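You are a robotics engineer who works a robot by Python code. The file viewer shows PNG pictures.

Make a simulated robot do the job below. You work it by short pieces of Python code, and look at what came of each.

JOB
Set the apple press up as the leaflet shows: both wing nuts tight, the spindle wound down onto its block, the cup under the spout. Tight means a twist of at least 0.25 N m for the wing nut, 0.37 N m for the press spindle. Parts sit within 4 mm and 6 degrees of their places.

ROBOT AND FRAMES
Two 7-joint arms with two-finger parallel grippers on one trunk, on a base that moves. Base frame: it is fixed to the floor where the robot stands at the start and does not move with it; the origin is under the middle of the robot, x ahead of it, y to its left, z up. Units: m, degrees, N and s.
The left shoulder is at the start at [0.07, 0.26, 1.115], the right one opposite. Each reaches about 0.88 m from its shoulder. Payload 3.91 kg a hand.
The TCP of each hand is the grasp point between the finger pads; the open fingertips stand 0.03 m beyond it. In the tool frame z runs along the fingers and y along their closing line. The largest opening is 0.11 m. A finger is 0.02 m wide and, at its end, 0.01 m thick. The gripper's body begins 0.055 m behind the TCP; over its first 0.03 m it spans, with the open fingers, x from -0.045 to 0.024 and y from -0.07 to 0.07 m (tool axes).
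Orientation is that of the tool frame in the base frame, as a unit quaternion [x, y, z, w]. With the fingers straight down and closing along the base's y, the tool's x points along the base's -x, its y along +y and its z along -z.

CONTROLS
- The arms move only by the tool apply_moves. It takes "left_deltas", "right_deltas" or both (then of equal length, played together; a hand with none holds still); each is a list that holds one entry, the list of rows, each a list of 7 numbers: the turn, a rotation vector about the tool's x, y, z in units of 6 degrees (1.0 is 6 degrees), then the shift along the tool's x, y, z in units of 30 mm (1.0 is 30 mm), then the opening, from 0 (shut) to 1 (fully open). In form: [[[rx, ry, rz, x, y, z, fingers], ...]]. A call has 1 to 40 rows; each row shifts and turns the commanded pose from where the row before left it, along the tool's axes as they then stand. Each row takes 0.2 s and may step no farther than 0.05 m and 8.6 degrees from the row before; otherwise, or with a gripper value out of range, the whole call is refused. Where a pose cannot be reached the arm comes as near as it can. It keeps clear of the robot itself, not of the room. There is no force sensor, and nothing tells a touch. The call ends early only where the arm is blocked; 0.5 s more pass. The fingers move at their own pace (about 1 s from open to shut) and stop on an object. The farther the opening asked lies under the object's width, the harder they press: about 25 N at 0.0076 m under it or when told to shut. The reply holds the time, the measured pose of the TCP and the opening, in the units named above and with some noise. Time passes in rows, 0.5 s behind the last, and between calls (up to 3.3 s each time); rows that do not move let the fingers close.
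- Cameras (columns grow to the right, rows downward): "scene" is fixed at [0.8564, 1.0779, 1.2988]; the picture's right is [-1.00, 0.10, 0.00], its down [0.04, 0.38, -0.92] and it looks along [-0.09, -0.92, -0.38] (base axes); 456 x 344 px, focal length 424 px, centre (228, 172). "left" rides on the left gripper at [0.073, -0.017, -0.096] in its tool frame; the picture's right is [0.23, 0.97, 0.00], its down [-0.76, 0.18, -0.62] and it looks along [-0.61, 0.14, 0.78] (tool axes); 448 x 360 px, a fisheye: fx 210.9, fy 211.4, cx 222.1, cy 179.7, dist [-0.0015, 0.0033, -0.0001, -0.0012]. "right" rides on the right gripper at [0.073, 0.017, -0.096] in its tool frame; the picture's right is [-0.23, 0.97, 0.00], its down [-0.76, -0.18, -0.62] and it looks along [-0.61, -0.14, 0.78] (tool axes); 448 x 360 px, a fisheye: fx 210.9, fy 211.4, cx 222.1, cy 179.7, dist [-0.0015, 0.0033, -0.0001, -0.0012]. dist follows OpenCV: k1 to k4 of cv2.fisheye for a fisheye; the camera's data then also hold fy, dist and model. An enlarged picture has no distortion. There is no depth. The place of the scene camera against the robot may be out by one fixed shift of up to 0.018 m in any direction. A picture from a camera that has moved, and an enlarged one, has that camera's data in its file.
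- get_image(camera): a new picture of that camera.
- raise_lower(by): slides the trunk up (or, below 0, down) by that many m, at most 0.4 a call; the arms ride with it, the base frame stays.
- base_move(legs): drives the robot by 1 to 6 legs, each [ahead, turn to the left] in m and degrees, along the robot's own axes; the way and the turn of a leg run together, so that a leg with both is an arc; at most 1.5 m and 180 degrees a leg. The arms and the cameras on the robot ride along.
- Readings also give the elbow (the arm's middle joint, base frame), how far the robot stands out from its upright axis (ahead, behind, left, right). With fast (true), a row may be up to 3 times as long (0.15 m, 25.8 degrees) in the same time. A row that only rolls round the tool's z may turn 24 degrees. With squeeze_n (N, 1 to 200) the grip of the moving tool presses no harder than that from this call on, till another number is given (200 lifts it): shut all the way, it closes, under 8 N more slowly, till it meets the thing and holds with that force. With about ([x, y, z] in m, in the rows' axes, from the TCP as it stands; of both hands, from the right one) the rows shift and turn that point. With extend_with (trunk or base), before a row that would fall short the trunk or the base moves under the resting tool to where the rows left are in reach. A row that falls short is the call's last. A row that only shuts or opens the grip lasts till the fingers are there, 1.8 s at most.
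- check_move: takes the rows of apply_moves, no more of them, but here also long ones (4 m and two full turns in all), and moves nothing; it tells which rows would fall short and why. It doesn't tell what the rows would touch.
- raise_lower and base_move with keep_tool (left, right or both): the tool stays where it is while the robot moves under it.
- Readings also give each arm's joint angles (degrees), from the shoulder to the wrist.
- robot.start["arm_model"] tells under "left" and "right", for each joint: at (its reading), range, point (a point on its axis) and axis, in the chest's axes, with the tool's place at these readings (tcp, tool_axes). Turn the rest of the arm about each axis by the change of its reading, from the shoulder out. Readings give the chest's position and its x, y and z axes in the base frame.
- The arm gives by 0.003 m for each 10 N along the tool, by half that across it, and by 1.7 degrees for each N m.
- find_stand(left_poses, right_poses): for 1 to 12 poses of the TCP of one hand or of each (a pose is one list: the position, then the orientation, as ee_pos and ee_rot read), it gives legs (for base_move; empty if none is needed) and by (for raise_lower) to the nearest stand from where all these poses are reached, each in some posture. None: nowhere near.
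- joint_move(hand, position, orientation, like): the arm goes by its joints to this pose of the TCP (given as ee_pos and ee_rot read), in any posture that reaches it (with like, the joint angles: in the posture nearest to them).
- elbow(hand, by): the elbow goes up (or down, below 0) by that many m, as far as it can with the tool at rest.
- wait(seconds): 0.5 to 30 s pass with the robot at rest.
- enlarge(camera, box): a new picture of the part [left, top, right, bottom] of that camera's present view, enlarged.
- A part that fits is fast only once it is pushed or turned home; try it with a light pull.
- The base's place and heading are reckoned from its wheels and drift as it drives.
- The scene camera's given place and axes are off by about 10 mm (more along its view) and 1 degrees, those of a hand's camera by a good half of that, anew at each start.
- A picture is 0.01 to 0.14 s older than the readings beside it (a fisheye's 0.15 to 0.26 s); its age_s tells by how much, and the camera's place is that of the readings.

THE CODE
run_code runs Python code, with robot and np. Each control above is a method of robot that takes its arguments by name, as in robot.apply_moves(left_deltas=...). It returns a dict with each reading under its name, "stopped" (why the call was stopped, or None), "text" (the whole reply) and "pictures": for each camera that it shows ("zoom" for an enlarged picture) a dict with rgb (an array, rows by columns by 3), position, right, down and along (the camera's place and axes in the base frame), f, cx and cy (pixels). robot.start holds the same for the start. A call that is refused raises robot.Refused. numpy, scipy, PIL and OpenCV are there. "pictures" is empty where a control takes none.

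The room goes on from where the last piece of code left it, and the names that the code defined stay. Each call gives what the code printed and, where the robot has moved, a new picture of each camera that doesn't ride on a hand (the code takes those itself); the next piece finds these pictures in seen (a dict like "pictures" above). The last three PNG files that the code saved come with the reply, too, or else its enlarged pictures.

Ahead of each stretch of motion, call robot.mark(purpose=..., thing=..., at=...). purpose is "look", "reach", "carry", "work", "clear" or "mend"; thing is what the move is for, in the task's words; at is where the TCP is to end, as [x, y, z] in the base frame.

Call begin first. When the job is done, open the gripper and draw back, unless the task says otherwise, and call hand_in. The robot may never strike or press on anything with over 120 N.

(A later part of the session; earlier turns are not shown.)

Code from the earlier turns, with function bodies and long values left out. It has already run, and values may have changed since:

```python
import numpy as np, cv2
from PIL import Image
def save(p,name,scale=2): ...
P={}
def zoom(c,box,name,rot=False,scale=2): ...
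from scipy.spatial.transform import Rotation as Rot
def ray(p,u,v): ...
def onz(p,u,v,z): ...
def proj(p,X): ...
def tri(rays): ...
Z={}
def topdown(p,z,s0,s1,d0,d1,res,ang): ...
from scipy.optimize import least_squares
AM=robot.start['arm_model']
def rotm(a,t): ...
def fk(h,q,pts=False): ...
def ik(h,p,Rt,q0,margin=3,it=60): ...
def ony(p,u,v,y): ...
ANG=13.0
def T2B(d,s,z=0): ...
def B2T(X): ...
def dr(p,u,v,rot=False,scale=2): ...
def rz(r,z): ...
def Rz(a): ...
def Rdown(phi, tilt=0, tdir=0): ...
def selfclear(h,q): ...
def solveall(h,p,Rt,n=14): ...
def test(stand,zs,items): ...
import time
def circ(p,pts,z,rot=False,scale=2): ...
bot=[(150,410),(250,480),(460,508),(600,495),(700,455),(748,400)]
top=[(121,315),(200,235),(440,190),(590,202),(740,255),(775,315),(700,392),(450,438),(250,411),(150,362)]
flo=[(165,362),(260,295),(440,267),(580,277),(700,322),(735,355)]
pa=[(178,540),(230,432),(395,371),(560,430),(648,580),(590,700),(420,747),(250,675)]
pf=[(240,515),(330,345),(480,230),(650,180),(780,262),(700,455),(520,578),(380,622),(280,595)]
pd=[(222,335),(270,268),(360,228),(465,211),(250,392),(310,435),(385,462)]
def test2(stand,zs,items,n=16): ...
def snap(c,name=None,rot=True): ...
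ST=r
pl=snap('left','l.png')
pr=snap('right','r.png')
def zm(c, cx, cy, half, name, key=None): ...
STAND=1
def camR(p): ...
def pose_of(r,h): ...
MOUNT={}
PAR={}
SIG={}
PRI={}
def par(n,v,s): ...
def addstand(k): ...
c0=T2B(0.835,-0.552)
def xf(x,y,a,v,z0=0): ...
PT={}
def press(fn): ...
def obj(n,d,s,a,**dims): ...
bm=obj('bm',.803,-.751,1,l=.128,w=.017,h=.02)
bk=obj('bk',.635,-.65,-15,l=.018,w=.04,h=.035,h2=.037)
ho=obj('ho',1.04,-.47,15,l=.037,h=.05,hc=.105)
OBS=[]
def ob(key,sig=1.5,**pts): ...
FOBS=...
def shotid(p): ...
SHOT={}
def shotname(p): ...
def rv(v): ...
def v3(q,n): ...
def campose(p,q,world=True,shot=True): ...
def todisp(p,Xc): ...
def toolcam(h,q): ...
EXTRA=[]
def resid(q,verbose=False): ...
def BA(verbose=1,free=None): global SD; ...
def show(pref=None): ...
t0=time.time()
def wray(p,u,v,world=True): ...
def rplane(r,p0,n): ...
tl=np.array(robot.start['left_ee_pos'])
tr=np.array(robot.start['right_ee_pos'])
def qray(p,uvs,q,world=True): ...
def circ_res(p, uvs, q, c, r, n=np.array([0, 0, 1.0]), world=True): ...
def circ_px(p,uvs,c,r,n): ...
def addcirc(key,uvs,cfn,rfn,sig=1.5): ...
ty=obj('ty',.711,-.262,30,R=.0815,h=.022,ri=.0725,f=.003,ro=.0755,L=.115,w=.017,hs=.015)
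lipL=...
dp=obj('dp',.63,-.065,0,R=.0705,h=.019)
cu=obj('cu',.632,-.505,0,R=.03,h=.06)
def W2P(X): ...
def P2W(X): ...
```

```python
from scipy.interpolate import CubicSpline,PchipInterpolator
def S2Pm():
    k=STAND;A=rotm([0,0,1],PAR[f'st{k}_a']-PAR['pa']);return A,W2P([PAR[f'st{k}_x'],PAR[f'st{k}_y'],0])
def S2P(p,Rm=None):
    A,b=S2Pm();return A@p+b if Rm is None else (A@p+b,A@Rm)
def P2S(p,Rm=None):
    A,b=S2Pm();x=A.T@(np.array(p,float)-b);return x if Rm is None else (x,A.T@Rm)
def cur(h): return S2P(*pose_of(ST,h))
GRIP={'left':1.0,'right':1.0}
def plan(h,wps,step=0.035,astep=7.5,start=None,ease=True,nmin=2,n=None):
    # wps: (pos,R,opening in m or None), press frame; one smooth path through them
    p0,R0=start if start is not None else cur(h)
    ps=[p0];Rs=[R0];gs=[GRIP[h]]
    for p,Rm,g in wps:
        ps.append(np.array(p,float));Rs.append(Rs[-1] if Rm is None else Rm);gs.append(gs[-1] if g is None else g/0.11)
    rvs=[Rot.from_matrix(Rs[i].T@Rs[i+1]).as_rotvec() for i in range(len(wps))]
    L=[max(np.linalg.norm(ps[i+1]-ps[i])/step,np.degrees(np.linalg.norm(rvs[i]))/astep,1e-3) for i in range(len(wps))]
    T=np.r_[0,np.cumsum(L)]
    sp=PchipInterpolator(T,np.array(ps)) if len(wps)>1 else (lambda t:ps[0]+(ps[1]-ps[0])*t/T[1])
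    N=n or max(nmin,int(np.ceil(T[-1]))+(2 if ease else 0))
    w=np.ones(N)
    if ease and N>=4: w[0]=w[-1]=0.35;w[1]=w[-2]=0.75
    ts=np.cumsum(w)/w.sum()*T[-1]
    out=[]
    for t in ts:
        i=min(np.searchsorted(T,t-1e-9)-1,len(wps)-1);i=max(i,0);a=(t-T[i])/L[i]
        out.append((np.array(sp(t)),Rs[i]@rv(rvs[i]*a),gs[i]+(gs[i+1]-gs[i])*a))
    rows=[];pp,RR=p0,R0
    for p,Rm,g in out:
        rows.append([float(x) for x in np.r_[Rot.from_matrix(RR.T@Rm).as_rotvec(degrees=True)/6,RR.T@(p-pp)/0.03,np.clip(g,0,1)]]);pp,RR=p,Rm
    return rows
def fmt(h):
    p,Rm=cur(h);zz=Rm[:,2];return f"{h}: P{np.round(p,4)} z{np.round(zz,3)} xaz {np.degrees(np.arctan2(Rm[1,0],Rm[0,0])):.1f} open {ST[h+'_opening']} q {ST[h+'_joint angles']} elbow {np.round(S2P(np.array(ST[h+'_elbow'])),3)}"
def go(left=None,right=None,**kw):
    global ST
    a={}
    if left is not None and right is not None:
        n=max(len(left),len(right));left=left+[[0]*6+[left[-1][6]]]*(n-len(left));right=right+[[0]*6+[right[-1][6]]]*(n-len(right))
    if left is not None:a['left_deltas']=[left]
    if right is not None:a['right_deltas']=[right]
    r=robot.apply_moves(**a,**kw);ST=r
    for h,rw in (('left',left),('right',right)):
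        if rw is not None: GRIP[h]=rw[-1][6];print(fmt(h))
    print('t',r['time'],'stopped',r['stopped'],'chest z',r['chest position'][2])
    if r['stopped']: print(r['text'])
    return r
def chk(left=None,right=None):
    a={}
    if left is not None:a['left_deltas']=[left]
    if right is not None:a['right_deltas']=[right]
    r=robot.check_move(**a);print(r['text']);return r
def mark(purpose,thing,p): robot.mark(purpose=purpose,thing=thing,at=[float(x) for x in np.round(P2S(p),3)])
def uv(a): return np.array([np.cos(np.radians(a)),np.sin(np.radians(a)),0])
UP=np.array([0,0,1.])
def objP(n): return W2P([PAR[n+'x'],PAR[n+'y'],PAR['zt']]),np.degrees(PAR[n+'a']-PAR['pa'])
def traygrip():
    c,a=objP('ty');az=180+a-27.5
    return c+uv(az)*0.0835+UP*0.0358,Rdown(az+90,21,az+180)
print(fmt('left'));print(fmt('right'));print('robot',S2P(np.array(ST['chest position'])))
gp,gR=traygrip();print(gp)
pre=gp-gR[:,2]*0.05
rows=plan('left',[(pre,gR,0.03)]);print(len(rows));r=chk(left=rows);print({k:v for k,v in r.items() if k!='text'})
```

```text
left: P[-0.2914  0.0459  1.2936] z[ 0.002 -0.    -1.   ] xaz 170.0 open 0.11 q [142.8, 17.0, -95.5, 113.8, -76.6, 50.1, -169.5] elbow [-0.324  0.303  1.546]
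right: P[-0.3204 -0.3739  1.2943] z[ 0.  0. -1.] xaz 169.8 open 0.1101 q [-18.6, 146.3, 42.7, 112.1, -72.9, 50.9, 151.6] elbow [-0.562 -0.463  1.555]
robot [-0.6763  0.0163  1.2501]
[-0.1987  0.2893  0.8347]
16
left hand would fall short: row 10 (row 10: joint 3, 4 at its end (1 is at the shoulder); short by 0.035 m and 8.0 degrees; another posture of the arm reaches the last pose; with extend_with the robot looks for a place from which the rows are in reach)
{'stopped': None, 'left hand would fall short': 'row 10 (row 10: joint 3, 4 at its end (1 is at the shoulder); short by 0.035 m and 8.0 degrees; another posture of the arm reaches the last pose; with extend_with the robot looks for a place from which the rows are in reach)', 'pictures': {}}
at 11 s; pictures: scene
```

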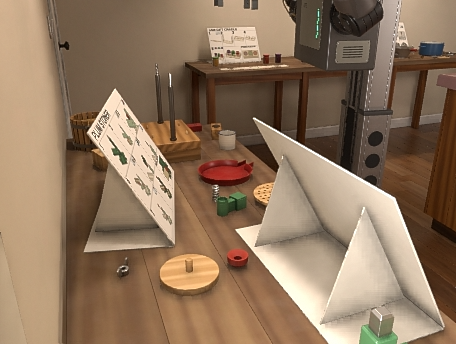

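```python
def chestP(r=None):
    r=r or ST;return S2P(np.array(r['chest position']),np.array(r['chest axes']).T)
def sols(h,p,Rm,dz=0,n=40,chest=None,top=6,pr=True):
    c,C=chest or chestP();c=c+UP*dz
    pc=C.T@(np.array(p)-c);Rc=C.T@Rm;rg=np.array(AM[h]['range'])
    qs=[q for q in solveall(h,pc,Rc,n) if selfclear(h,q)>-0.01]
    out=[]
    for q in qs:
        # slide along the self-motion toward mid range
        for _ in range(25):
            t,Rt,Ps,As=fk(h,q,True);J=np.vstack([np.cross(As,t-Ps).T,As.T]);nv=np.linalg.svd(J)[2][-1]
            g=1/(q-rg[:,0])**2-1/(rg[:,1]-q)**2;s_=np.clip(nv@g*3000,-4,4)
            q2,e=ik(h,pc,Rc,q+nv*s_,it=5)
            if e>1e-3 or selfclear(h,q2)<min(0.0,selfclear(h,q)): break
            q=q2
            if abs(s_)<0.1: break
        if all(np.abs(q-o).max()>15 for o in out): out.append(q)
    out.sort(key=lambda q:-np.minimum(q-rg[:,0],rg[:,1]-q).min())
    if pr:
        for q in out[:top]:
            Ps=fk(h,q,True)[2];print('   ',np.round(q).astype(int),'margin %.0f self %.3f'%(np.minimum(q-rg[:,0],rg[:,1]-q).min(),selfclear(h,q)),'elbow',np.round(c+C@Ps[3],2),'j5',np.round(c+C@Ps[4],2))
    return out
ZT=PAR['zt'];ZB=ZT+PAR['hb']
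tp=np.array([0,0,ZB])+uv(152.5)*0.0835+UP*0.0358;tR=Rdown(242.5,21,332.5)
dc,_=objP('dp')
poses=dict(pre=(pre,gR),pick=(gp,gR),mid=((gp+tp)/2+UP*0.08,Rdown(257,21,347)),place=(tp,tR),dpick=(dc+[-0.08,0,0.017],Rdown(-90,90,0)),dplace=(np.array([-0.08,0,ZB+0.02]),Rdown(-90,86,4)))
for dz in (0,0.08):
    print('dz',dz)
    for k,(p_,R_) in poses.items():
        print(k);sols('left',p_,R_,dz,n=24,top=3)
```

```text
dz 0
pre
    [  89   54 -121  133  -64  -42  -95] margin 11 self 0.205 elbow [-0.27  0.5   1.23] j5 [-0.26  0.29  1.13]
    [ 99 -14 138 133  50 -42 -97] margin 9 self 0.090 elbow [-0.21  0.13  1.29] j5 [-0.26  0.29  1.13]
    [   2   32  -22  133   51 -112   85] margin 3 self 0.144 elbow [-0.49  0.44  0.92] j5 [-0.34  0.28  1.01]
pick
    [  76   56 -111  124  -58  -44 -108] margin 20 self 0.206 elbow [-0.29  0.51  1.18] j5 [-0.24  0.31  1.08]
    [  -3   12   -2  124   30 -102   77] margin 13 self 0.085 elbow [-0.53  0.33  0.88] j5 [-0.33  0.27  0.97]
    [ 92 -16 137 124  46 -43 -86] margin 7 self 0.087 elbow [-0.21  0.11  1.24] j5 [-0.24  0.28  1.08]
mid
    [ 102   35 -120  121  -62  -24 -101] margin 22 self 0.175 elbow [-0.21  0.4   1.3 ] j5 [-0.2   0.18  1.2 ]
place
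    [  91   20 -113   95  -55  -18 -125] margin 29 self 0.149 elbow [-0.18  0.3   1.25] j5 [-0.13  0.09  1.16]
    [  26   -6  -14   99    7 -104   82] margin 11 self 0.032 elbow [-0.38  0.18  0.93] j5 [-0.2   0.09  1.03]
    [  28   -3  -22   98   25 -105   72] margin 10 self 0.043 elbow [-0.37  0.2   0.93] j5 [-0.2   0.08  1.04]
dpick
    [-38  18  25  97   0  25 119] margin 28 self 0.109 elbow [-0.73  0.42  0.95] j5 [-0.54  0.48  0.84]
    [-26   3  53  95 -38  21 102] margin 26 self 0.063 elbow [-0.7   0.33  0.9 ] j5 [-0.54  0.49  0.84]
    [-41  40 -10  95  45  19 138] margin 25 self 0.169 elbow [-0.68  0.53  1.01] j5 [-0.54  0.48  0.83]
dplace
    [ 12  -7 -46  84  61 -11  81] margin 16 self 0.015 elbow [-0.48  0.18  0.89] j5 [-0.35 -0.02  0.89]
    [  70    5 -124   89  -27 -107 -119] margin 8 self 0.111 elbow [-0.22  0.21  1.1 ] j5 [-0.24  0.02  0.96]
dz 0.08
pre
    [  67   56 -108  122  -54  -49 -114] margin 22 self 0.205 elbow [-0.3   0.52  1.23] j5 [-0.25  0.31  1.13]
    [ -7   3   7 123  20 -95  77] margin 20 self 0.057 elbow [-0.57  0.29  0.95] j5 [-0.35  0.27  1.03]
    [ -7  11  -4 122  40 -96  70] margin 19 self 0.082 elbow [-0.56  0.33  0.96] j5 [-0.35  0.26  1.03]
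pick
    [  58   55 -103  112  -44  -48 -128] margin 32 self 0.202 elbow [-0.31  0.51  1.2 ] j5 [-0.24  0.32  1.08]
    [  43   56  -80  111  -52  -51 -134] margin 32 self 0.201 elbow [-0.35  0.52  1.16] j5 [-0.24  0.33  1.07]
    [ -4  -1   6 112  38 -86  57] margin 22 self 0.044 elbow [-0.56  0.26  0.95] j5 [-0.33  0.24  0.99]
mid
    [  87   36 -115  114  -59  -33 -110] margin 25 self 0.177 elbow [-0.21  0.4   1.3 ] j5 [-0.19  0.19  1.2 ]
    [  12    6  -13  116   19 -106   83] margin 9 self 0.065 elbow [-0.45  0.28  0.97] j5 [-0.26  0.18  1.08]
place
    [  80   19 -111   86  -51  -24 -134] margin 33 self 0.146 elbow [-0.19  0.29  1.25] j5 [-0.13  0.09  1.15]
    [ 22  -6 -16  90  20 -91  70] margin 17 self 0.025 elbow [-0.41  0.18  0.99] j5 [-0.21  0.08  1.05]
    [ 23  -6 -20  88  37 -91  57] margin 17 self 0.025 elbow [-0.4   0.18  1.  ] j5 [-0.21  0.06  1.05]
dpick
    [-30  17  22  78  -3  37 113] margin 36 self 0.103 elbow [-0.69  0.4   1.01] j5 [-0.53  0.48  0.86]
    [-32  25   3  77  24  35 129] margin 34 self 0.129 elbow [-0.68  0.45  1.02] j5 [-0.53  0.47  0.85]
    [-26  11  36  77 -23  35 101] margin 34 self 0.086 elbow [-0.69  0.37  0.99] j5 [-0.53  0.49  0.86]
dplace
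    [ 13  -8 -47  64  61  -3  97] margin 15 self 0.011 elbow [-0.47  0.17  0.97] j5 [-0.35 -0.02  0.9 ]
    [  62   -3 -128   69  -45 -100  -96] margin 15 self 0.084 elbow [-0.25  0.16  1.14] j5 [-0.25 -0.01  0.97]
at 11 s; pictures: none, as the robot has not moved
```

```python
def chk(left=None,right=None):
    a={}
    if left is not None:a['left_deltas']=[left]
    if right is not None:a['right_deltas']=[right]
    r=robot.check_move(**a);print('CHK',r['text']);return 'short' not in r['text']
for via in [((-0.24,0.12,1.08),Rdown(215,5,0)),((-0.20,0.15,1.05),Rdown(235,10,0)),((-0.22,0.2,1.0),Rdown(245,8,0))]:
    rows=plan('left',[(via[0],via[1],0.07),(pre,gR,0.03),(gp,gR,0.02)]);print(len(rows));chk(left=rows)
```

```text
18
CHK every row is in reach
19
CHK every row is in reach
18
CHK every row is in reach
at 11 s; pictures: scene
```

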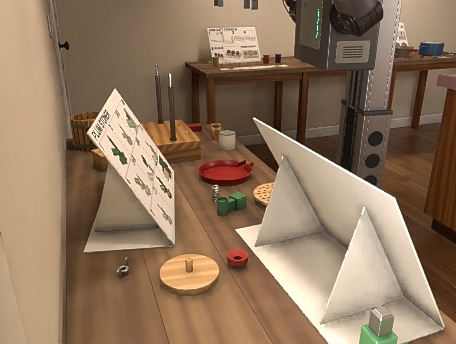

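```python
mark('reach','tray',gp)
rows=plan('left',[((-0.23,0.16,1.05),Rdown(230,7,0),0.07),(pre,gR,0.03)])
if chk(left=rows):
    go(left=rows);print(pre,gR[:,2])
    pl=snap('left','l.png')
```

```text
CHK every row is in reach
left: P[-0.218   0.2885  0.8804] z[ 0.359  0.005 -0.933] xaz -88.5 open 0.03 q [91.0, 53.6, -124.6, 133.0, -61.2, -42.7, -95.5] elbow [-0.267  0.501  1.239]
t 15.4 stopped None chest z 1.2513
[-0.2166  0.2888  0.8814] [ 0.3582  0.0092 -0.9336]
at 15 s; pictures: scene, l.png
```

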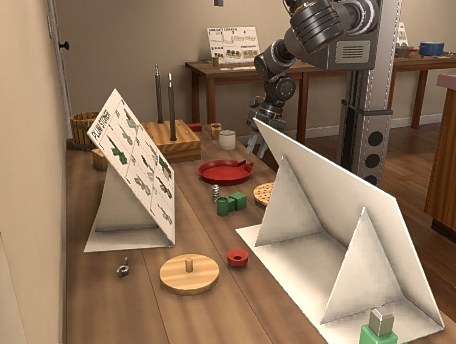

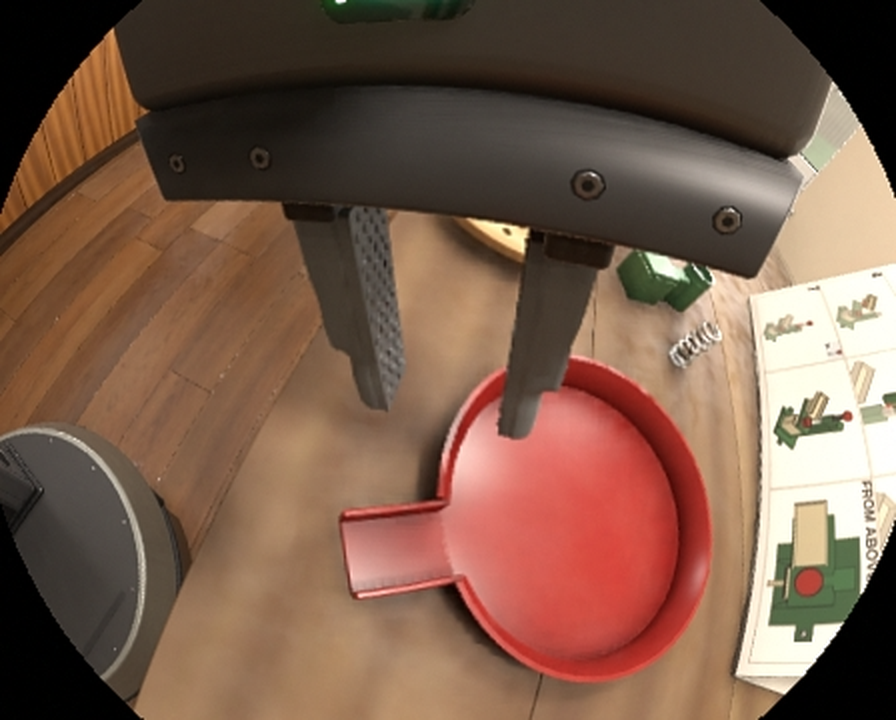

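```python
from scipy.ndimage import map_coordinates,gaussian_filter
def disp(p):
    im=Image.fromarray(p['rgb'])
    if p['cam']!='scene': im=im.rotate(180)
    return np.array(im.resize((im.width*2,im.height*2),Image.LANCZOS))
def wproj(p,X,q=None):
    t,Rc=campose(p,q or PAR);return todisp(p,(np.atleast_2d(X)-t)@Rc)
def cpts(c,r,n=UP,N=72,a0=0,a1=360):
    n=np.array(n,float);e1=np.cross([0,1,0],n) if abs(n[1])<0.9 else np.cross(n,[0,0,1]);e1/=np.linalg.norm(e1);e2=np.cross(n,e1);a=np.radians(np.linspace(a0,a1,N))
    return np.array(c)+r*(np.cos(a)[:,None]*e1+np.sin(a)[:,None]*e2)
def overlay(key,name,curves=(),pts=(),dots=(),gain=1.0):
    p=Z[key];im=np.ascontiguousarray(np.clip(disp(p)*gain,0,255).astype(np.uint8))
    for cv in curves:
        for u,v in wproj(p,cv):
            if abs(u)<3000 and abs(v)<3000: cv2.circle(im,(int(round((u-.5)*8)),int(round((v-.5)*8))),8,(0,255,255),-1,cv2.LINE_AA,3)
    for X in pts:
        u,v=wproj(p,PT[X](PAR) if isinstance(X,str) else X)[0]
        if abs(u)<3000 and abs(v)<3000: cv2.drawMarker(im,(int(round(u-.5)),int(round(v-.5))),(0,255,0),cv2.MARKER_CROSS,9,1)
    for u,v in dots: cv2.circle(im,(int(round(u-.5)),int(round(v-.5))),2,(255,255,0),-1)
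    Image.fromarray(im).save(name)
def edges(key,curve,chan,sign=0,rad=8,thr=3,uvs=None):
    # strongest edge along the normals of a projected curve; sign +: value rises along the left normal
    p=Z[key];im=gaussian_filter(chan(disp(p).astype(float)),1.2);uvp=wproj(p,curve) if uvs is None else np.array(uvs,float);tg=np.gradient(uvp,axis=0);nr=np.c_[tg[:,1],-tg[:,0]];nr/=np.linalg.norm(nr,axis=1)[:,None]
    cen=uvp.mean(0)
    if np.mean(((uvp-cen)*nr).sum(1))<0: nr=-nr
    ts=np.arange(-rad,rad+.01,.25);out=[]
    for a,n in zip(uvp,nr):
        xy=a+ts[:,None]*n
        if xy.min()<2 or xy[:,0].max()>im.shape[1]-2 or xy[:,1].max()>im.shape[0]-2: continue
        g=np.gradient(map_coordinates(im,[xy[:,1]-.5,xy[:,0]-.5],order=1),.25);g=gaussian_filter(g,3);g=np.abs(g) if sign==0 else g*sign
        i=np.argmax(g)
        if g[i]>thr and 2<i<len(ts)-3: out.append(xy[i])
    return np.array(out)
red=lambda im:200*(im[...,0]-im[...,1])/(im[...,0]+im[...,1]+10)
gray=lambda im:im.mean(2)
def zat(c,X,half,key,name=None):
    # enlarge about a world point; half in px of the plain picture
    p=dict(robot.get_image(camera=c)['pictures'][c]);p['cam']=c;p['stand']=STAND
    t,Rc=campose(p,PAR);q=dict(p);q.update(position=t,right=Rc[:,0],down=Rc[:,1],along=Rc[:,2]);u,v=proj(q,X)[0]
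    W,H=(456,344) if c=='scene' else (448,360);hy=half*344/456 if c=='scene' else half
    z=dict(robot.enlarge(camera=c,box=[float(round(b)) for b in (max(0,u-half),max(0,v-hy),min(W,u+half),min(H,v+hy))])['pictures']['zoom']);z['cam']=c;z['stand']=STAND;Z[key]=z
    if name: Image.fromarray(disp(z)).save(name)
    return z
zm('left',535,525,190,'z1.png','L2tray')
tc=lambda z:np.array([PAR['tyx'],PAR['tyy'],PAR['zt']+z])
e=edges('L2tray',cpts(tc(PAR['tyh']),PAR['tyR']),red,-1,14)
overlay('L2tray','z1.png',[cpts(tc(PAR['tyh']),PAR['tyR']),cpts(tc(PAR['tyf']),PAR['tyri'])],['spL','spR','spLb','spRb'],e)
zm('left',410,545,80,'z2.png','L2sp')
zm('left',490,240,50,'z3.png','L2dp')
```

```text
at 15 s; pictures: z1.png, z2.png, z3.png
```

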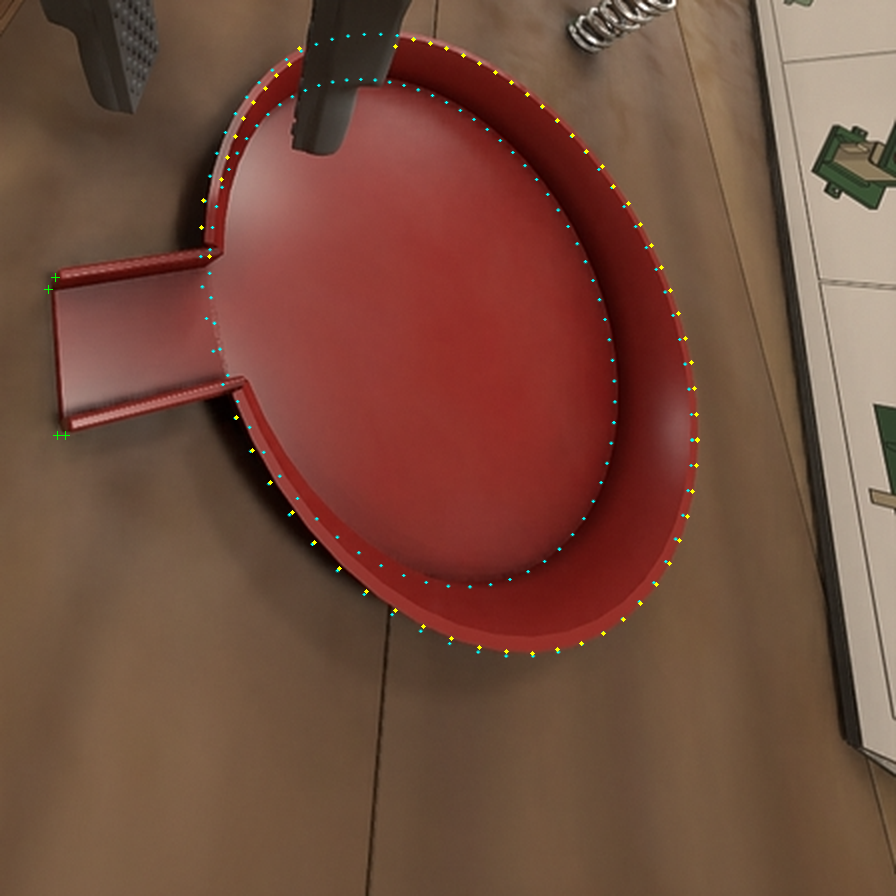

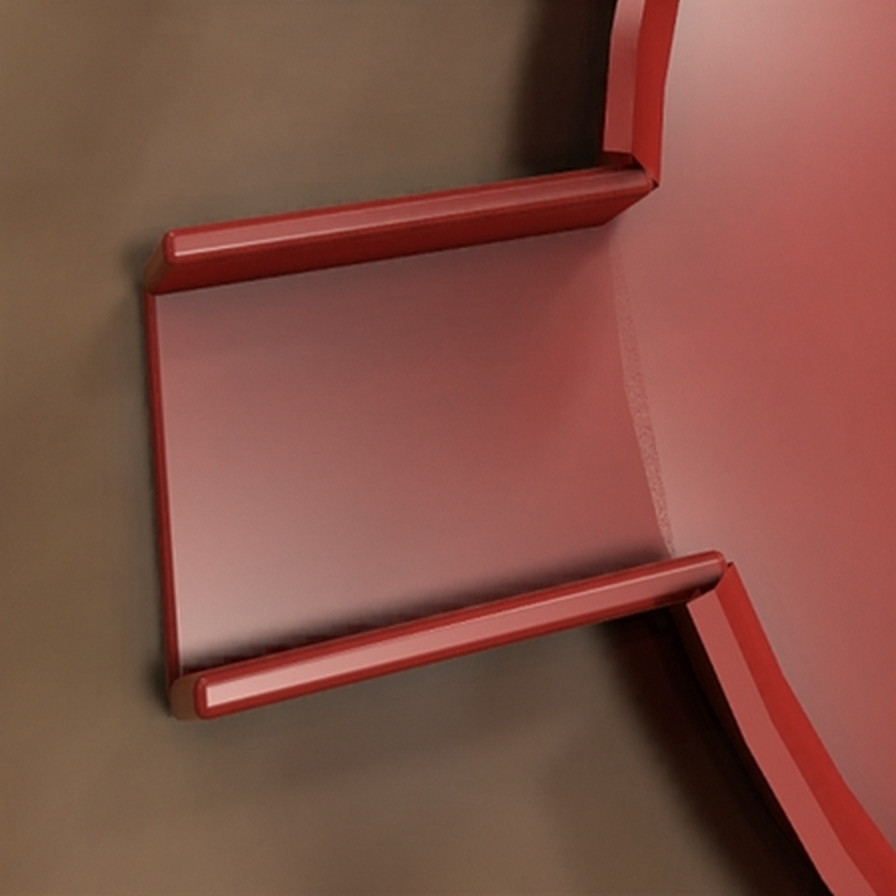

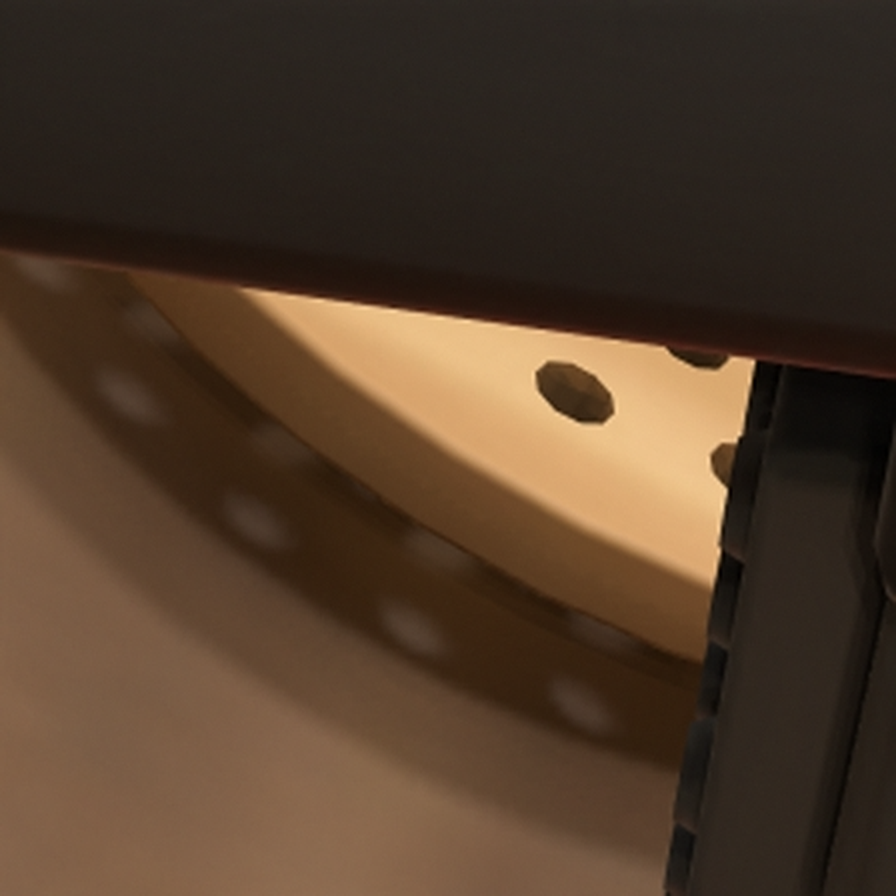

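```python
e2=[tuple(x) for x in e if x[0]>420]+[(206,230),(212,170),(240,104),(280,62),(245,420),(283,490),(340,567),(400,613)]
addcirc('L2tray',e2,ty(lambda q:(0,0,q['tyh'])),lambda q:q['tyR'],2.5)
ef=edges('L2tray',cpts(tc(PAR['tyf']),PAR['tyri']),lambda im:im[...,0],-1,8,thr=1.5);ef=[tuple(x) for x in ef if x[0]>430 and x[1]<560]
addcirc('L2tray',ef,ty(lambda q:(0,0,q['tyf'])),lambda q:q['tyri'],4)
ob('L2sp',sig=3,spL=(165,230),spLb=(143,281),spR=(199,721),spRb=(172,717))
BA();show(('ty','zt','left','right','f'))
gp0=gp;gp,gR=traygrip();print(gp,gp-gp0,objP('ty'))
print(cur('left')[1].T@(gp-cur('left')[0]))
```

```text
p bkFL [ 5.4 -0.4]
L2sp spL [0.7 9.4]
rms 0.7368859379731723
left_t0 -1.7±0.3; left_r0 0.4±1.5; left_t1 -7.1±0.4; left_r1 9.1±1.4; left_t2 4.2±1.2; left_r2 -10.6±1.2; right_t0 -0.0±0.3; right_r0 -9.3±1.3; right_t1 -7.3±0.4; right_r1 -3.6±1.4; right_t2 -3.1±1.3; right_r2 12.9±1.2; zt 799.9±1.6; fx 84.2±0.3; fyo 129.5±0.3; fyi 85.9±0.3; fw 9.7±0.1; fo 55.3±0.4; fz 29.9±0.5; tyx 760.8±1.3; tyy -98.9±0.8; tya 757.7±2.8; tyR 81.9±0.2; tyh 20.8±0.4; tyri 72.9±0.5; tyf 2.4±0.6; tyro 76.3±0.5; tyL 115.8±0.4; tyw 16.5±0.2; tyhs 14.8±0.7
[-0.1987  0.2895  0.8357] [-0.      0.0002  0.001 ] (array([-0.1153,  0.2915,  0.7999]), np.float64(28.923977013240506))
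[-0.0011 -0.0024  0.0488]
at 15 s; pictures: none, as the robot has not moved
```

```python
def grip(h,w,n=1,**kw): return go(**{h:[[0,0,0,0,0,0,w/0.11]]*n},**kw)
rows=plan('left',[(gp-gR[:,2]*0.02,gR,0.018),(gp,gR,0.018)],step=0.015)
go(left=rows+[[0,0,0,0,0,0,0]])
pl=snap('left','l.png');zm('left',480,430,110,'z1.png','L3')
```

```text
left: P[-0.1971  0.2901  0.8372] z[ 0.357  0.017 -0.934] xaz -88.6 open 0.0038 q [83.8, 53.1, -122.9, 123.6, -53.0, -43.6, -106.8] elbow [-0.271  0.498  1.207]
t 17.5 stopped None chest z 1.2513
at 18 s; pictures: scene, l.png, z1.png
```

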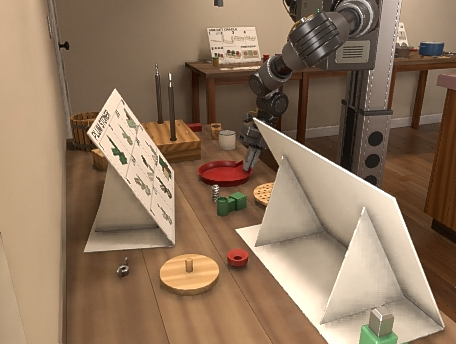

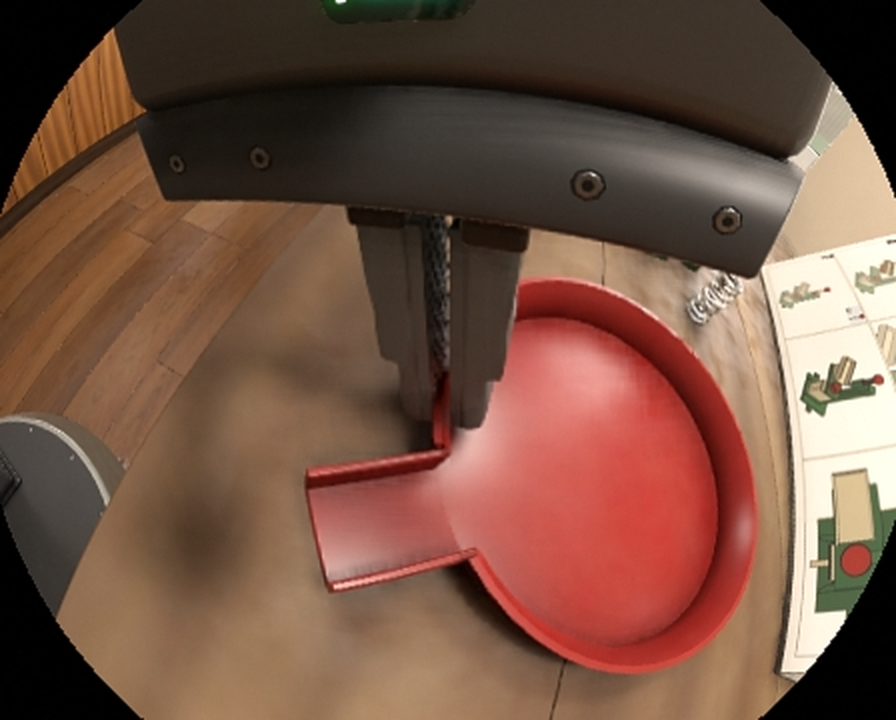

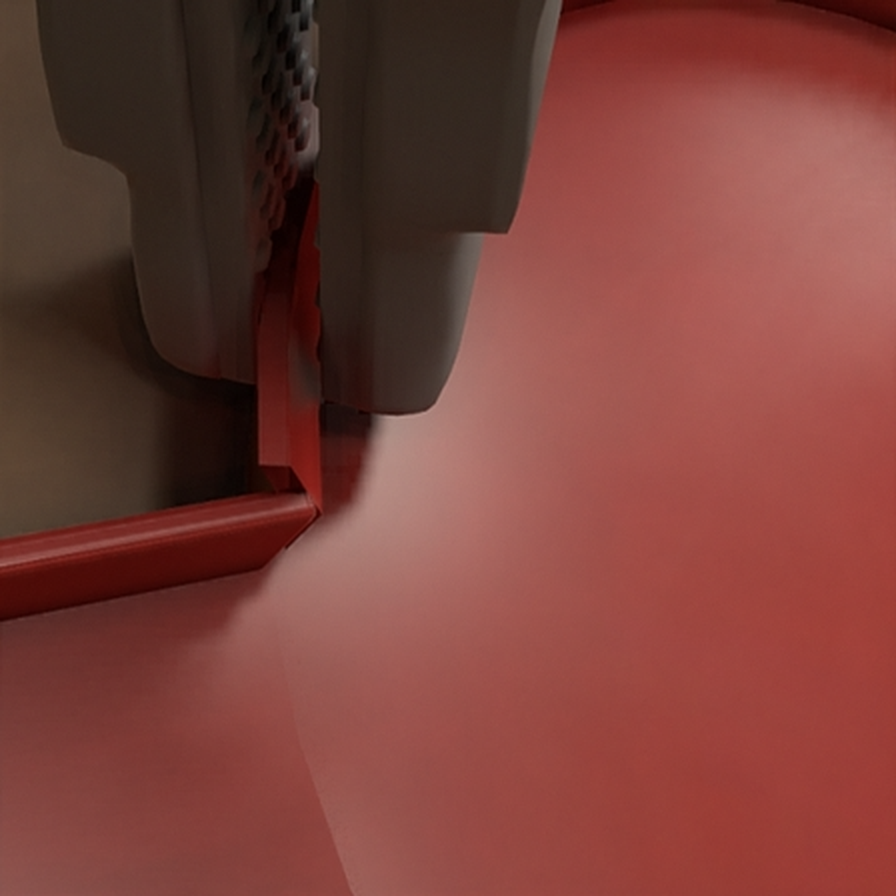

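```python
def held(h,c,Ro):
    p,Rm=cur(h);return Rm.T@(c-p),Rm.T@Ro
def tcp_for(H,c,Ro):
    Rm=Ro@H[1].T;return np.array(c,float)-Rm@H[0],Rm
c,a=objP('ty');HT=held('left',c,Rz(a))
ZT=PAR['zt'];ZB=ZT+PAR['hb']
mark('carry','tray',tcp_for(HT,[0,0,ZB],Rz(0))[0])
wps=[tcp_for(HT,c+[0,0,0.05],Rz(a))+(None,),tcp_for(HT,[-0.125,0.25,ZB+0.06],Rz(24))+(None,),tcp_for(HT,[-0.13,0.11,ZB+0.065],Rz(8))+(None,),tcp_for(HT,[-0.095,0.01,ZB+0.06],Rz(0))+(None,)]
rows=plan('left',wps,step=0.028)
if chk(left=rows):
    go(left=rows);pl=snap('left','l.png');zm('left',535,490,215,'z1.png','L4')
```

```text
CHK every row is in reach
left: P[-0.1647  0.0471  0.9648] z[ 0.314 -0.16  -0.936] xaz -117.8 open 0.0033 q [100.3, 20.2, -111.9, 119.3, -65.8, -20.7, -101.3] elbow [-0.187  0.298  1.305]
t 21.0 stopped None chest z 1.2486
at 21 s; pictures: scene, l.png, z1.png
```

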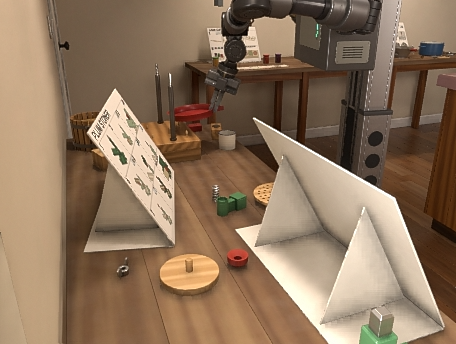

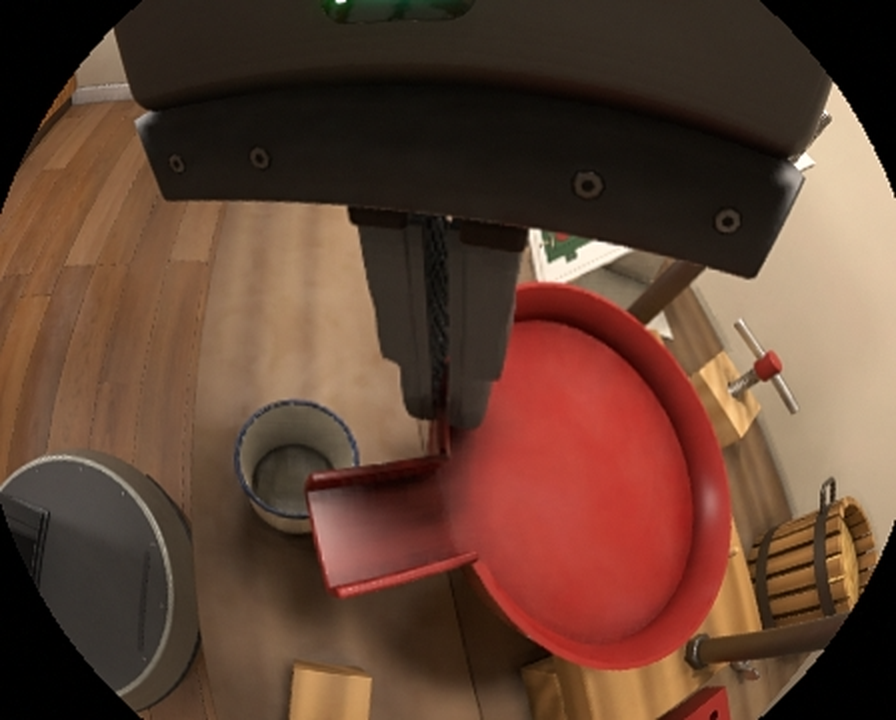

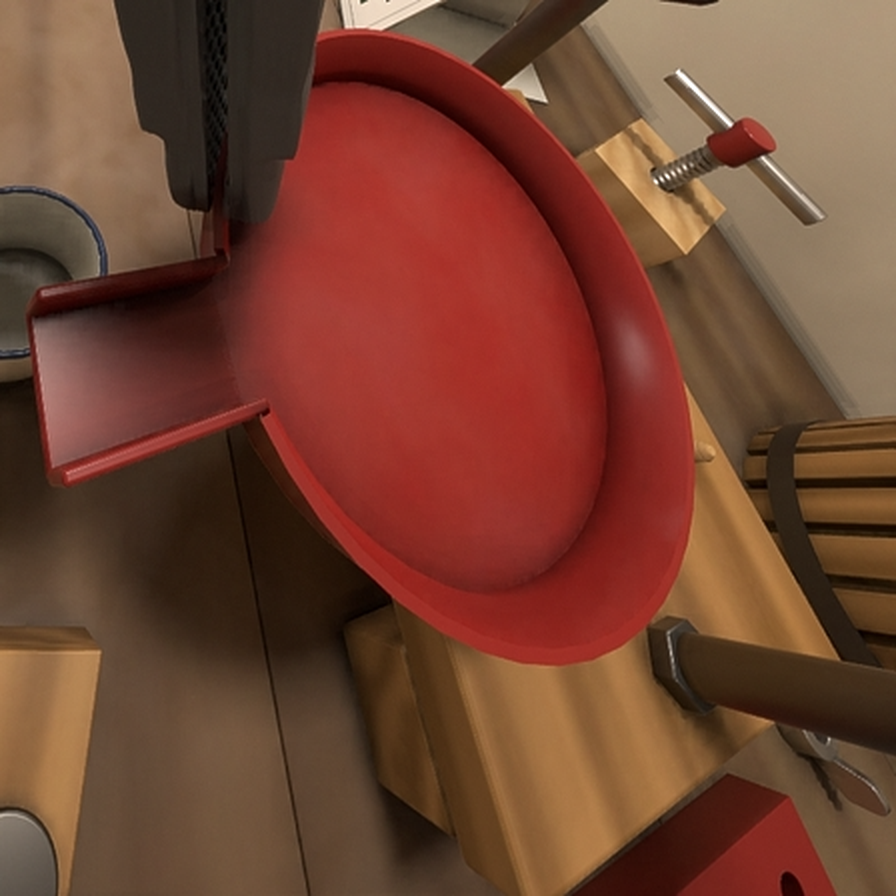

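```python
def fitheld(h,H0,obs,prior=(0.01,0.2),pr=True):
    # obs: ('p',key,Xobj,uv,sig) or ('c',key,cobj,r,nobj,uvs,sig) or ('l',key,A,B,uvs,sig); pictures of hand h's own camera
    tcam,Rcam=toolcam(h,PAR)
    def pose(x): return H0[0]+x[:3],rv(x[3:])@H0[1]
    def f(x):
        t,Rm=pose(x);tc_=Rcam.T@(t-tcam);Rc=Rcam.T@Rm;o=[]
        for ob_ in obs:
            p=Z[ob_[1]]
            if ob_[0]=='p': o+=list((todisp(p,tc_+Rc@np.array(ob_[2]))[0]-ob_[3])/ob_[4])
            elif ob_[0]=='c': o+=list(circ_px(p,ob_[5],tc_+Rc@np.array(ob_[2]),ob_[3],Rc@np.array(ob_[4]))/ob_[6])
            else:
                a,b=todisp(p,np.array([tc_+Rc@np.array(ob_[2]),tc_+Rc@np.array(ob_[3])]));n=np.array([b[1]-a[1],a[0]-b[0]]);n/=np.linalg.norm(n);o+=list((np.array(ob_[4])-a)@n/ob_[5])
        return np.r_[o,x[:3]/prior[0],x[3:]/prior[1]]
    s=least_squares(f,np.zeros(6),loss='soft_l1',x_scale=[.001]*3+[.01]*3);sd=np.sqrt(np.diag(np.linalg.inv(s.jac.T@s.jac)))
    if pr: print('fit rms %.2f'%np.sqrt(np.mean(s.fun[:-6]**2)),'dt mm',np.round(s.x[:3]*1000,1),'dr deg',np.round(np.degrees(s.x[3:]),1),'sd',np.round(sd[:3]*1000,1),np.round(np.degrees(sd[3:]),1))
    return pose(s.x)
def heldW(key,H,X):
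    # object points -> world, through the picture's own camera pose
    p=Z[key];t,Rc=campose(p,PAR);tcam,Rcam=toolcam(p['cam'],PAR)
    Xt=np.atleast_2d(X)@H[1].T+H[0];return t+((Xt-tcam)@Rcam)@Rc.T
def heldP(key,H):
    A=np.array([W2P(x) for x in heldW(key,H,np.vstack([np.zeros(3),np.eye(3)]))]);return A[0],(A[1:]-A[0]).T
q=PAR
lip=[(365,29),(440,50),(510,102),(575,162),(635,253),(675,355),(695,470),(683,560),(640,635),(560,665),(480,648),(400,604),(345,552),(300,484)]
flo4=[(350,81),(420,102),(490,150),(550,225),(590,315),(607,410),(597,500),(555,570),(490,593)]
def trayobs(key,lip,flo,pts):
    q=PAR;M=dict(spL=(-q['tyL'],q['tyw'],q['tyhs']),spR=(-q['tyL'],-q['tyw'],q['tyhs']),spLb=(-q['tyL'],q['tyw'],0),spRb=(-q['tyL'],-q['tyw'],0))
    return [('c',key,(0,0,q['tyh']),q['tyR'],UP,lip,2),('c',key,(0,0,q['tyf']),q['tyri'],UP,flo,2)]+[('p',key,M[k],v,2) for k,v in pts.items()]
HT1=fitheld('left',HT,trayobs('L4',lip,flo4,dict(spL=(39,289),spLb=(26,315),spR=(63,488),spRb=(47,479))))
print(heldP('L4',HT1))
overlay('L4','z1.png',[heldW('L4',HT1,cpts((0,0,q['tyh']),q['tyR'])),heldW('L4',HT1,cpts((0,0,q['tyf']),q['tyri'])),cpts([q['cux'],q['cuy'],q['zt']+q['cuh']],q['cuR'])],['pinBR','cap','hoBR','hoBL','hoFR','foR','fiR','FR','BR','bmBL','bmBR','h1','bkBL','bkBR'])
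Z['S4']=zm('scene',380,240,100,'z2.png')
```

```text
fit rms 1.22 dt mm [-6.4  1.9  8.2] dr deg [-6.1 -2.1 -5.4] sd [0.2 0.2 0.4] [0.3 0.2 0.3]
(array([-0.09  ,  0.0122,  0.9197]), array([[ 0.9908, -0.0919,  0.099 ],
       [ 0.0969,  0.9941, -0.0476],
       [-0.094 ,  0.0568,  0.994 ]]))
at 21 s; pictures: z1.png, z2.png
```

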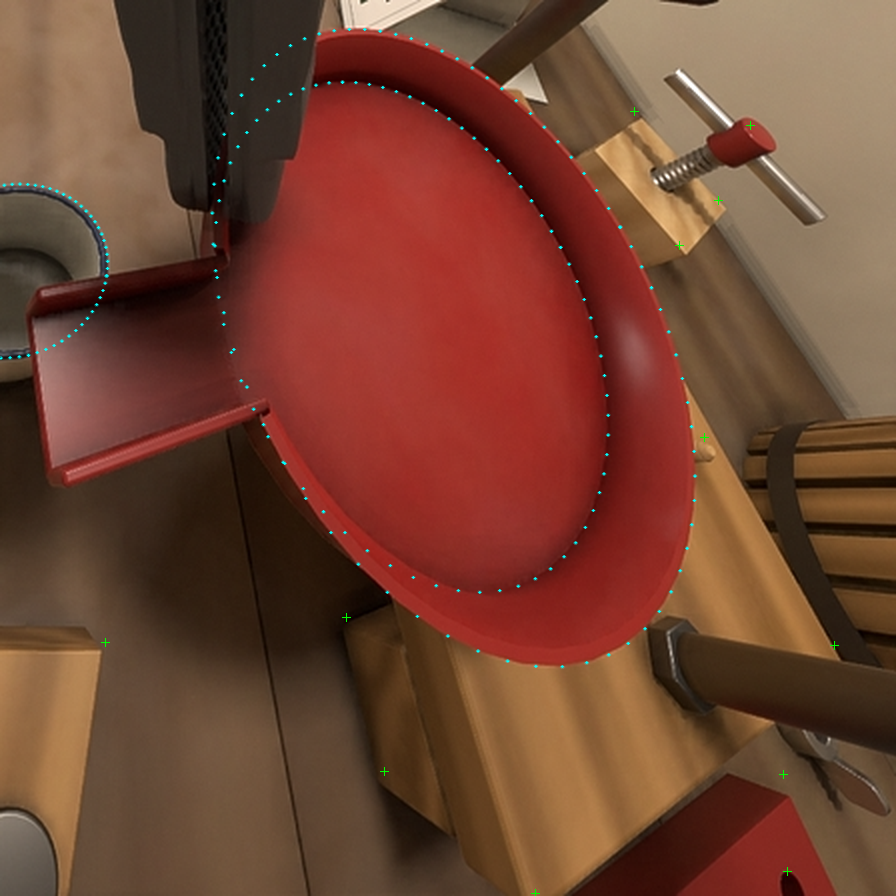

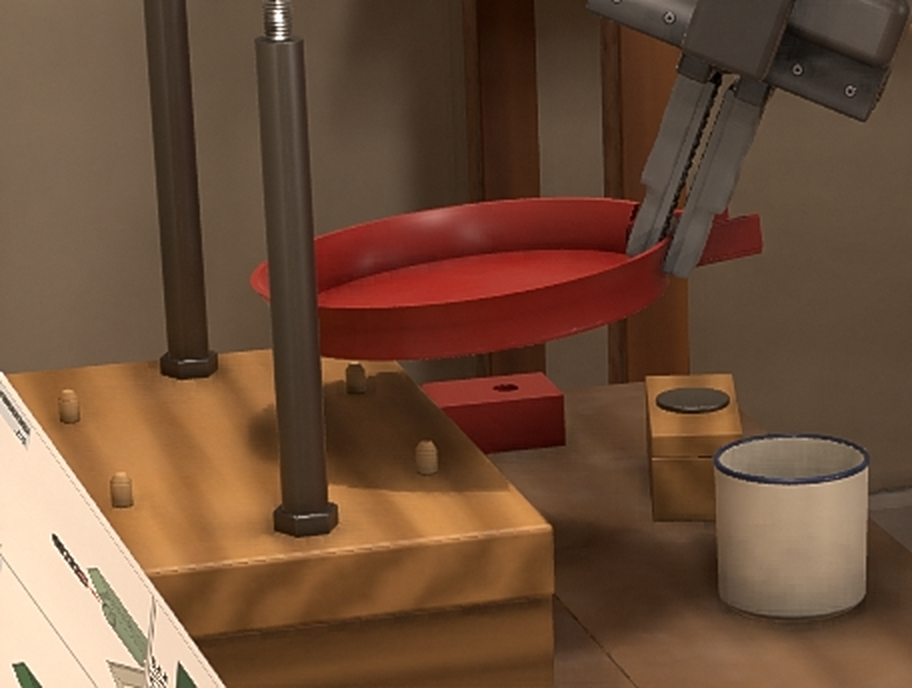

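```python
ob('L4',sig=2,cap=(758,133),hoBR=(724,210),hoBL=(641,119),hoFR=(686,253),pinBR=(712,452),fiR=(343,628),foR=(381,787),bmBR=(789,796),bmBL=(729,774),bkBR=(101,651))
addcirc('L4',[(15,186),(65,199),(97,230),(107,262),(15,357)],cu(lambda q:(0,0,q['cuh'])),lambda q:q['cuR'],2)
ob('S4',sig=2,pinBR=(68,390),pinBL=(120,473),pinFL=(426,441),FL=(551,523),h3=(505,387),bmFL=(563,395),bmFR=(543,373),disc=(692,399),bkBL=(649,436),bkBR=(645,377),bkFR=(733,375),shL=(279,37))
addcirc('S4',[(713,459),(790,434),(870,457),(790,484)],cu(lambda q:(0,0,q['cuh'])),lambda q:q['cuR'],2)
BA();show(('st','zt','left','right','f','p','h'));s_=SHOT[shotid(Z['L4'])];print(v3(PAR,s_+'_t'),v3(PAR,s_+'_r'))
HT1=fitheld('left',HT1,trayobs('L4',lip,flo4,dict(spL=(39,289),spLb=(26,315),spR=(63,488),spRb=(47,479))))
print(heldP('L4',HT1))
```

```text
j foR [-1.2 -4.4]
p bkFL [5.9 0.1]
L2sp spL [ 1.3 11.3]
L4 cap [-6.2 -0.3]
L4 hoFR [-6.6 -1.5]
L4 pinBR [-13.2  -9.1]
L4 fiR [  1.4 -13.2]
L4 foR [ -0.6 -22. ]
L4 bmBR [ 41.5 105.9]
L4 bmBL [38.4 -5.3]
L4 bkBR [-58.8 529. ]
rms 12.475798160962963
left_t0 -2.1±0.3; left_r0 2.3±1.5; left_t1 -6.9±0.4; left_r1 12.4±1.4; left_t2 6.2±1.2; left_r2 -12.2±1.3; right_t0 -0.2±0.3; right_r0 -9.3±1.3; right_t1 -7.4±0.4; right_r1 -2.4±1.5; right_t2 -0.7±1.3; right_r2 12.4±1.2; st1_x 8.4±1.3; st1_y -8.1±1.7; st1_a -11.0±1.8; zt 796.0±1.7; px 949.3±1.7; py -352.0±1.0; pa 254.8±2.1; hb 67.3±0.4; hx 84.1±0.3; hy 134.3±0.3; pin 57.7±0.2; hp 12.5±0.4; pb 108.3±0.2; ht 217.2±0.5; hs 177.2±0.5; fx 84.6±0.3; fyo 130.2±0.3; fyi 86.4±0.3; hox 1130.1±2.0; hoy -224.0±1.3; hoa 593.6±5.1; hol 40.1±0.2; hoh 48.1±0.6; hohc 109.2±0.7; fw 9.5±0.1; fo 54.5±0.5; fz 29.8±0.5
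[-0.0015  0.0001  0.0041] [-0.0044  0.0005  0.0052]
fit rms 1.23 dt mm [-1.6 -0.   2.8] dr deg [-0.1  0.1 -0.1] sd [0.2 0.2 0.4] [0.3 0.2 0.3]
(array([-0.0927,  0.0134,  0.9209]), array([[ 0.9899, -0.0971,  0.103 ],
       [ 0.1019,  0.9939, -0.0423],
       [-0.0983,  0.0524,  0.9938]]))
at 21 s; pictures: none, as the robot has not moved
```

```python
OBS[:]=[o for o in OBS if not (o[0]=='L4' and o[1] in('bmBR','bmBL','bkBR'))]
ob('L4',sig=2,bmBL=(789,796),bkBL=(101,651))
BA();show(('st','zt','left','right','f','p','h'))
for k,s_ in SHOT.items(): print(k[0],np.round(v3(PAR,s_+'_t')*1000,1),np.round(np.degrees(v3(PAR,s_+'_r')),2))
print({k:v for k,v in Z['L4'].items() if k not in('rgb',)})
print(ST['left_ee_pos'],ST['left_ee_rot'])
t,Rt=pose_of(ST,'left');print(Rt.T@(Z['L4']['position']-t),Rot.from_matrix(MOUNT['left'][1].T@Rt.T@camR(Z['L4'])).as_rotvec(degrees=True))
```

```text
p bkFL [ 5.3 -0.4]
L2sp spL [0.4 9.1]
rms 0.7346243249357073
left_t0 -1.7±0.2; left_r0 -0.9±1.5; left_t1 -7.3±0.4; left_r1 9.4±1.3; left_t2 4.1±1.2; left_r2 -11.0±1.2; right_t0 0.0±0.3; right_r0 -9.3±1.2; right_t1 -7.3±0.4; right_r1 -4.1±1.4; right_t2 -3.4±1.2; right_r2 13.4±1.2; st1_x 6.9±1.2; st1_y -6.5±1.6; st1_a -11.3±1.8; zt 800.4±1.5; px 944.8±1.5; py -352.5±0.9; pa 252.6±2.0; hb 67.3±0.4; hx 83.7±0.3; hy 133.7±0.3; pin 57.5±0.1; hp 12.5±0.3; pb 108.0±0.2; ht 216.2±0.5; hs 176.4±0.5; fx 84.1±0.3; fyo 129.5±0.3; fyi 85.8±0.2; hox 1125.5±1.8; hoy -225.2±1.3; hoa 593.2±5.0; hol 39.9±0.2; hoh 47.5±0.5; hohc 108.3±0.6; fw 9.7±0.1; fo 55.4±0.4; fz 30.0±0.5
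right [0.1 0.2 0.3] [ 0.02 -0.05  0.  ]
right [ 0.  -0.1 -0.1] [-0.01  0.01  0.01]
left [-0.1 -0.1  0.2] [-0.03 -0.02 -0.03]
left [-0.1 -0.  -0.2] [-0.    0.13 -0.08]
right [-0.3 -0.2  0.1] [-0.01  0.03 -0.03]
left [ 0.1 -0.5  0. ] [-0.    0.02 -0.01]
left [ 0.3  1.  -0.2] [ 0.02 -0.    0.44]
{'position': array([ 0.7369, -0.4018,  1.061 ]), 'right': array([-0.9385, -0.017 , -0.3448]), 'down': array([-0.2086,  0.8237,  0.5272]), 'along': array([ 0.2751,  0.5667, -0.7766]), 'f': 272.3, 'cx': 331.7, 'cy': 380.9, 'age_s': 0.18, 'cam': 'left', 'stand': 1, '_R': array([[-0.9385, -0.2086,  0.2751],
       [-0.017 ,  0.8237,  0.5667],
       [-0.3448,  0.5272, -0.7766]])}
[0.771, -0.3323, 0.9648] [-0.615, 0.768, -0.138, 0.114]
[ 0.0747 -0.017  -0.0968] [-0.126  -0.1702  0.1634]
at 21 s; pictures: none, as the robot has not moved
```

```python
def shotname(p):
    if p['cam']=='scene': return None
    k=shotid(p)
    if k not in SHOT:
        SHOT[k]='sh%d'%len(SHOT)
        for i in range(3): par(f'{SHOT[k]}_t{i}',0,.0008);par(f'{SHOT[k]}_r{i}',0,.002)
    return SHOT[k]
for s_ in SHOT.values():
    for i in range(3): SIG[f'{s_}_t{i}']=.0008;SIG[f'{s_}_r{i}']=.002
BA();show(('st','zt','left','right','p'))
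def toolP(key):
    p=Z[key];t,Rc=campose(p,PAR);tcam,Rcam=toolcam(p['cam'],PAR);Rt=Rc@Rcam.T
    return W2P(t-Rt@tcam),Rz(-np.degrees(PAR['pa']))@Rt
HT1=fitheld('left',HT1,trayobs('L4',lip,flo4,dict(spL=(39,289),spLb=(26,315),spR=(63,488),spRb=(47,479))))
ZT=PAR['zt'];ZB=ZT+PAR['hb']
print(heldP('L4',HT1),toolP('L4')[0],cur('left')[0])
wps=[tcp_for(HT1,[-0.03,0.001,ZB+0.04],Rz(0))+(None,),tcp_for(HT1,[0,0,ZB+0.019],Rz(0))+(None,)]
rows=plan('left',wps,step=0.02,start=toolP('L4'))
if chk(left=rows):
    go(left=rows);pl=snap('left','l.png');zm('left',535,490,215,'z1.png','L5');Z['S5']=zm('scene',360,270,80,'z2.png')
```

```text
p bkFL [ 5.2 -0.4]
L2sp spL [0.3 8.6]
rms 0.7191878746544624
left_t0 -1.8±0.3; left_r0 -1.2±2.0; left_t1 -7.3±0.5; left_r1 10.0±1.8; left_t2 4.2±1.3; left_r2 -11.2±1.5; right_t0 0.0±0.3; right_r0 -9.1±1.7; right_t1 -7.3±0.4; right_r1 -3.8±1.9; right_t2 -3.1±1.4; right_r2 13.0±1.5; st1_x 7.4±1.6; st1_y -6.6±2.0; st1_a -11.1±2.4; zt 800.2±1.7; px 945.2±1.8; py -352.4±1.3; pa 252.7±2.4; pin 57.4±0.2; pb 108.0±0.3
fit rms 1.25 dt mm [ 1.6 -0.1 -3. ] dr deg [ 0.1 -0.2  0. ] sd [0.2 0.2 0.4] [0.3 0.2 0.3]
(array([-0.0889,  0.0145,  0.9195]), array([[ 0.9896, -0.1037,  0.0996],
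       [ 0.1088,  0.9929, -0.048 ],
       [-0.0939,  0.0583,  0.9939]])) [-0.1651  0.0472  0.9653] [-0.1638  0.0474  0.9648]
CHK every row is in reach
left: P[-0.0772  0.0453  0.9221] z[ 0.385 -0.248 -0.889] xaz -123.5 open 0.0033 q [92.2, 25.1, -112.5, 102.8, -51.4, -24.4, -131.0] elbow [-0.191  0.33   1.253]
t 23.0 stopped None chest z 1.2486
at 23 s; pictures: scene, l.png, z1.png, z2.png
```

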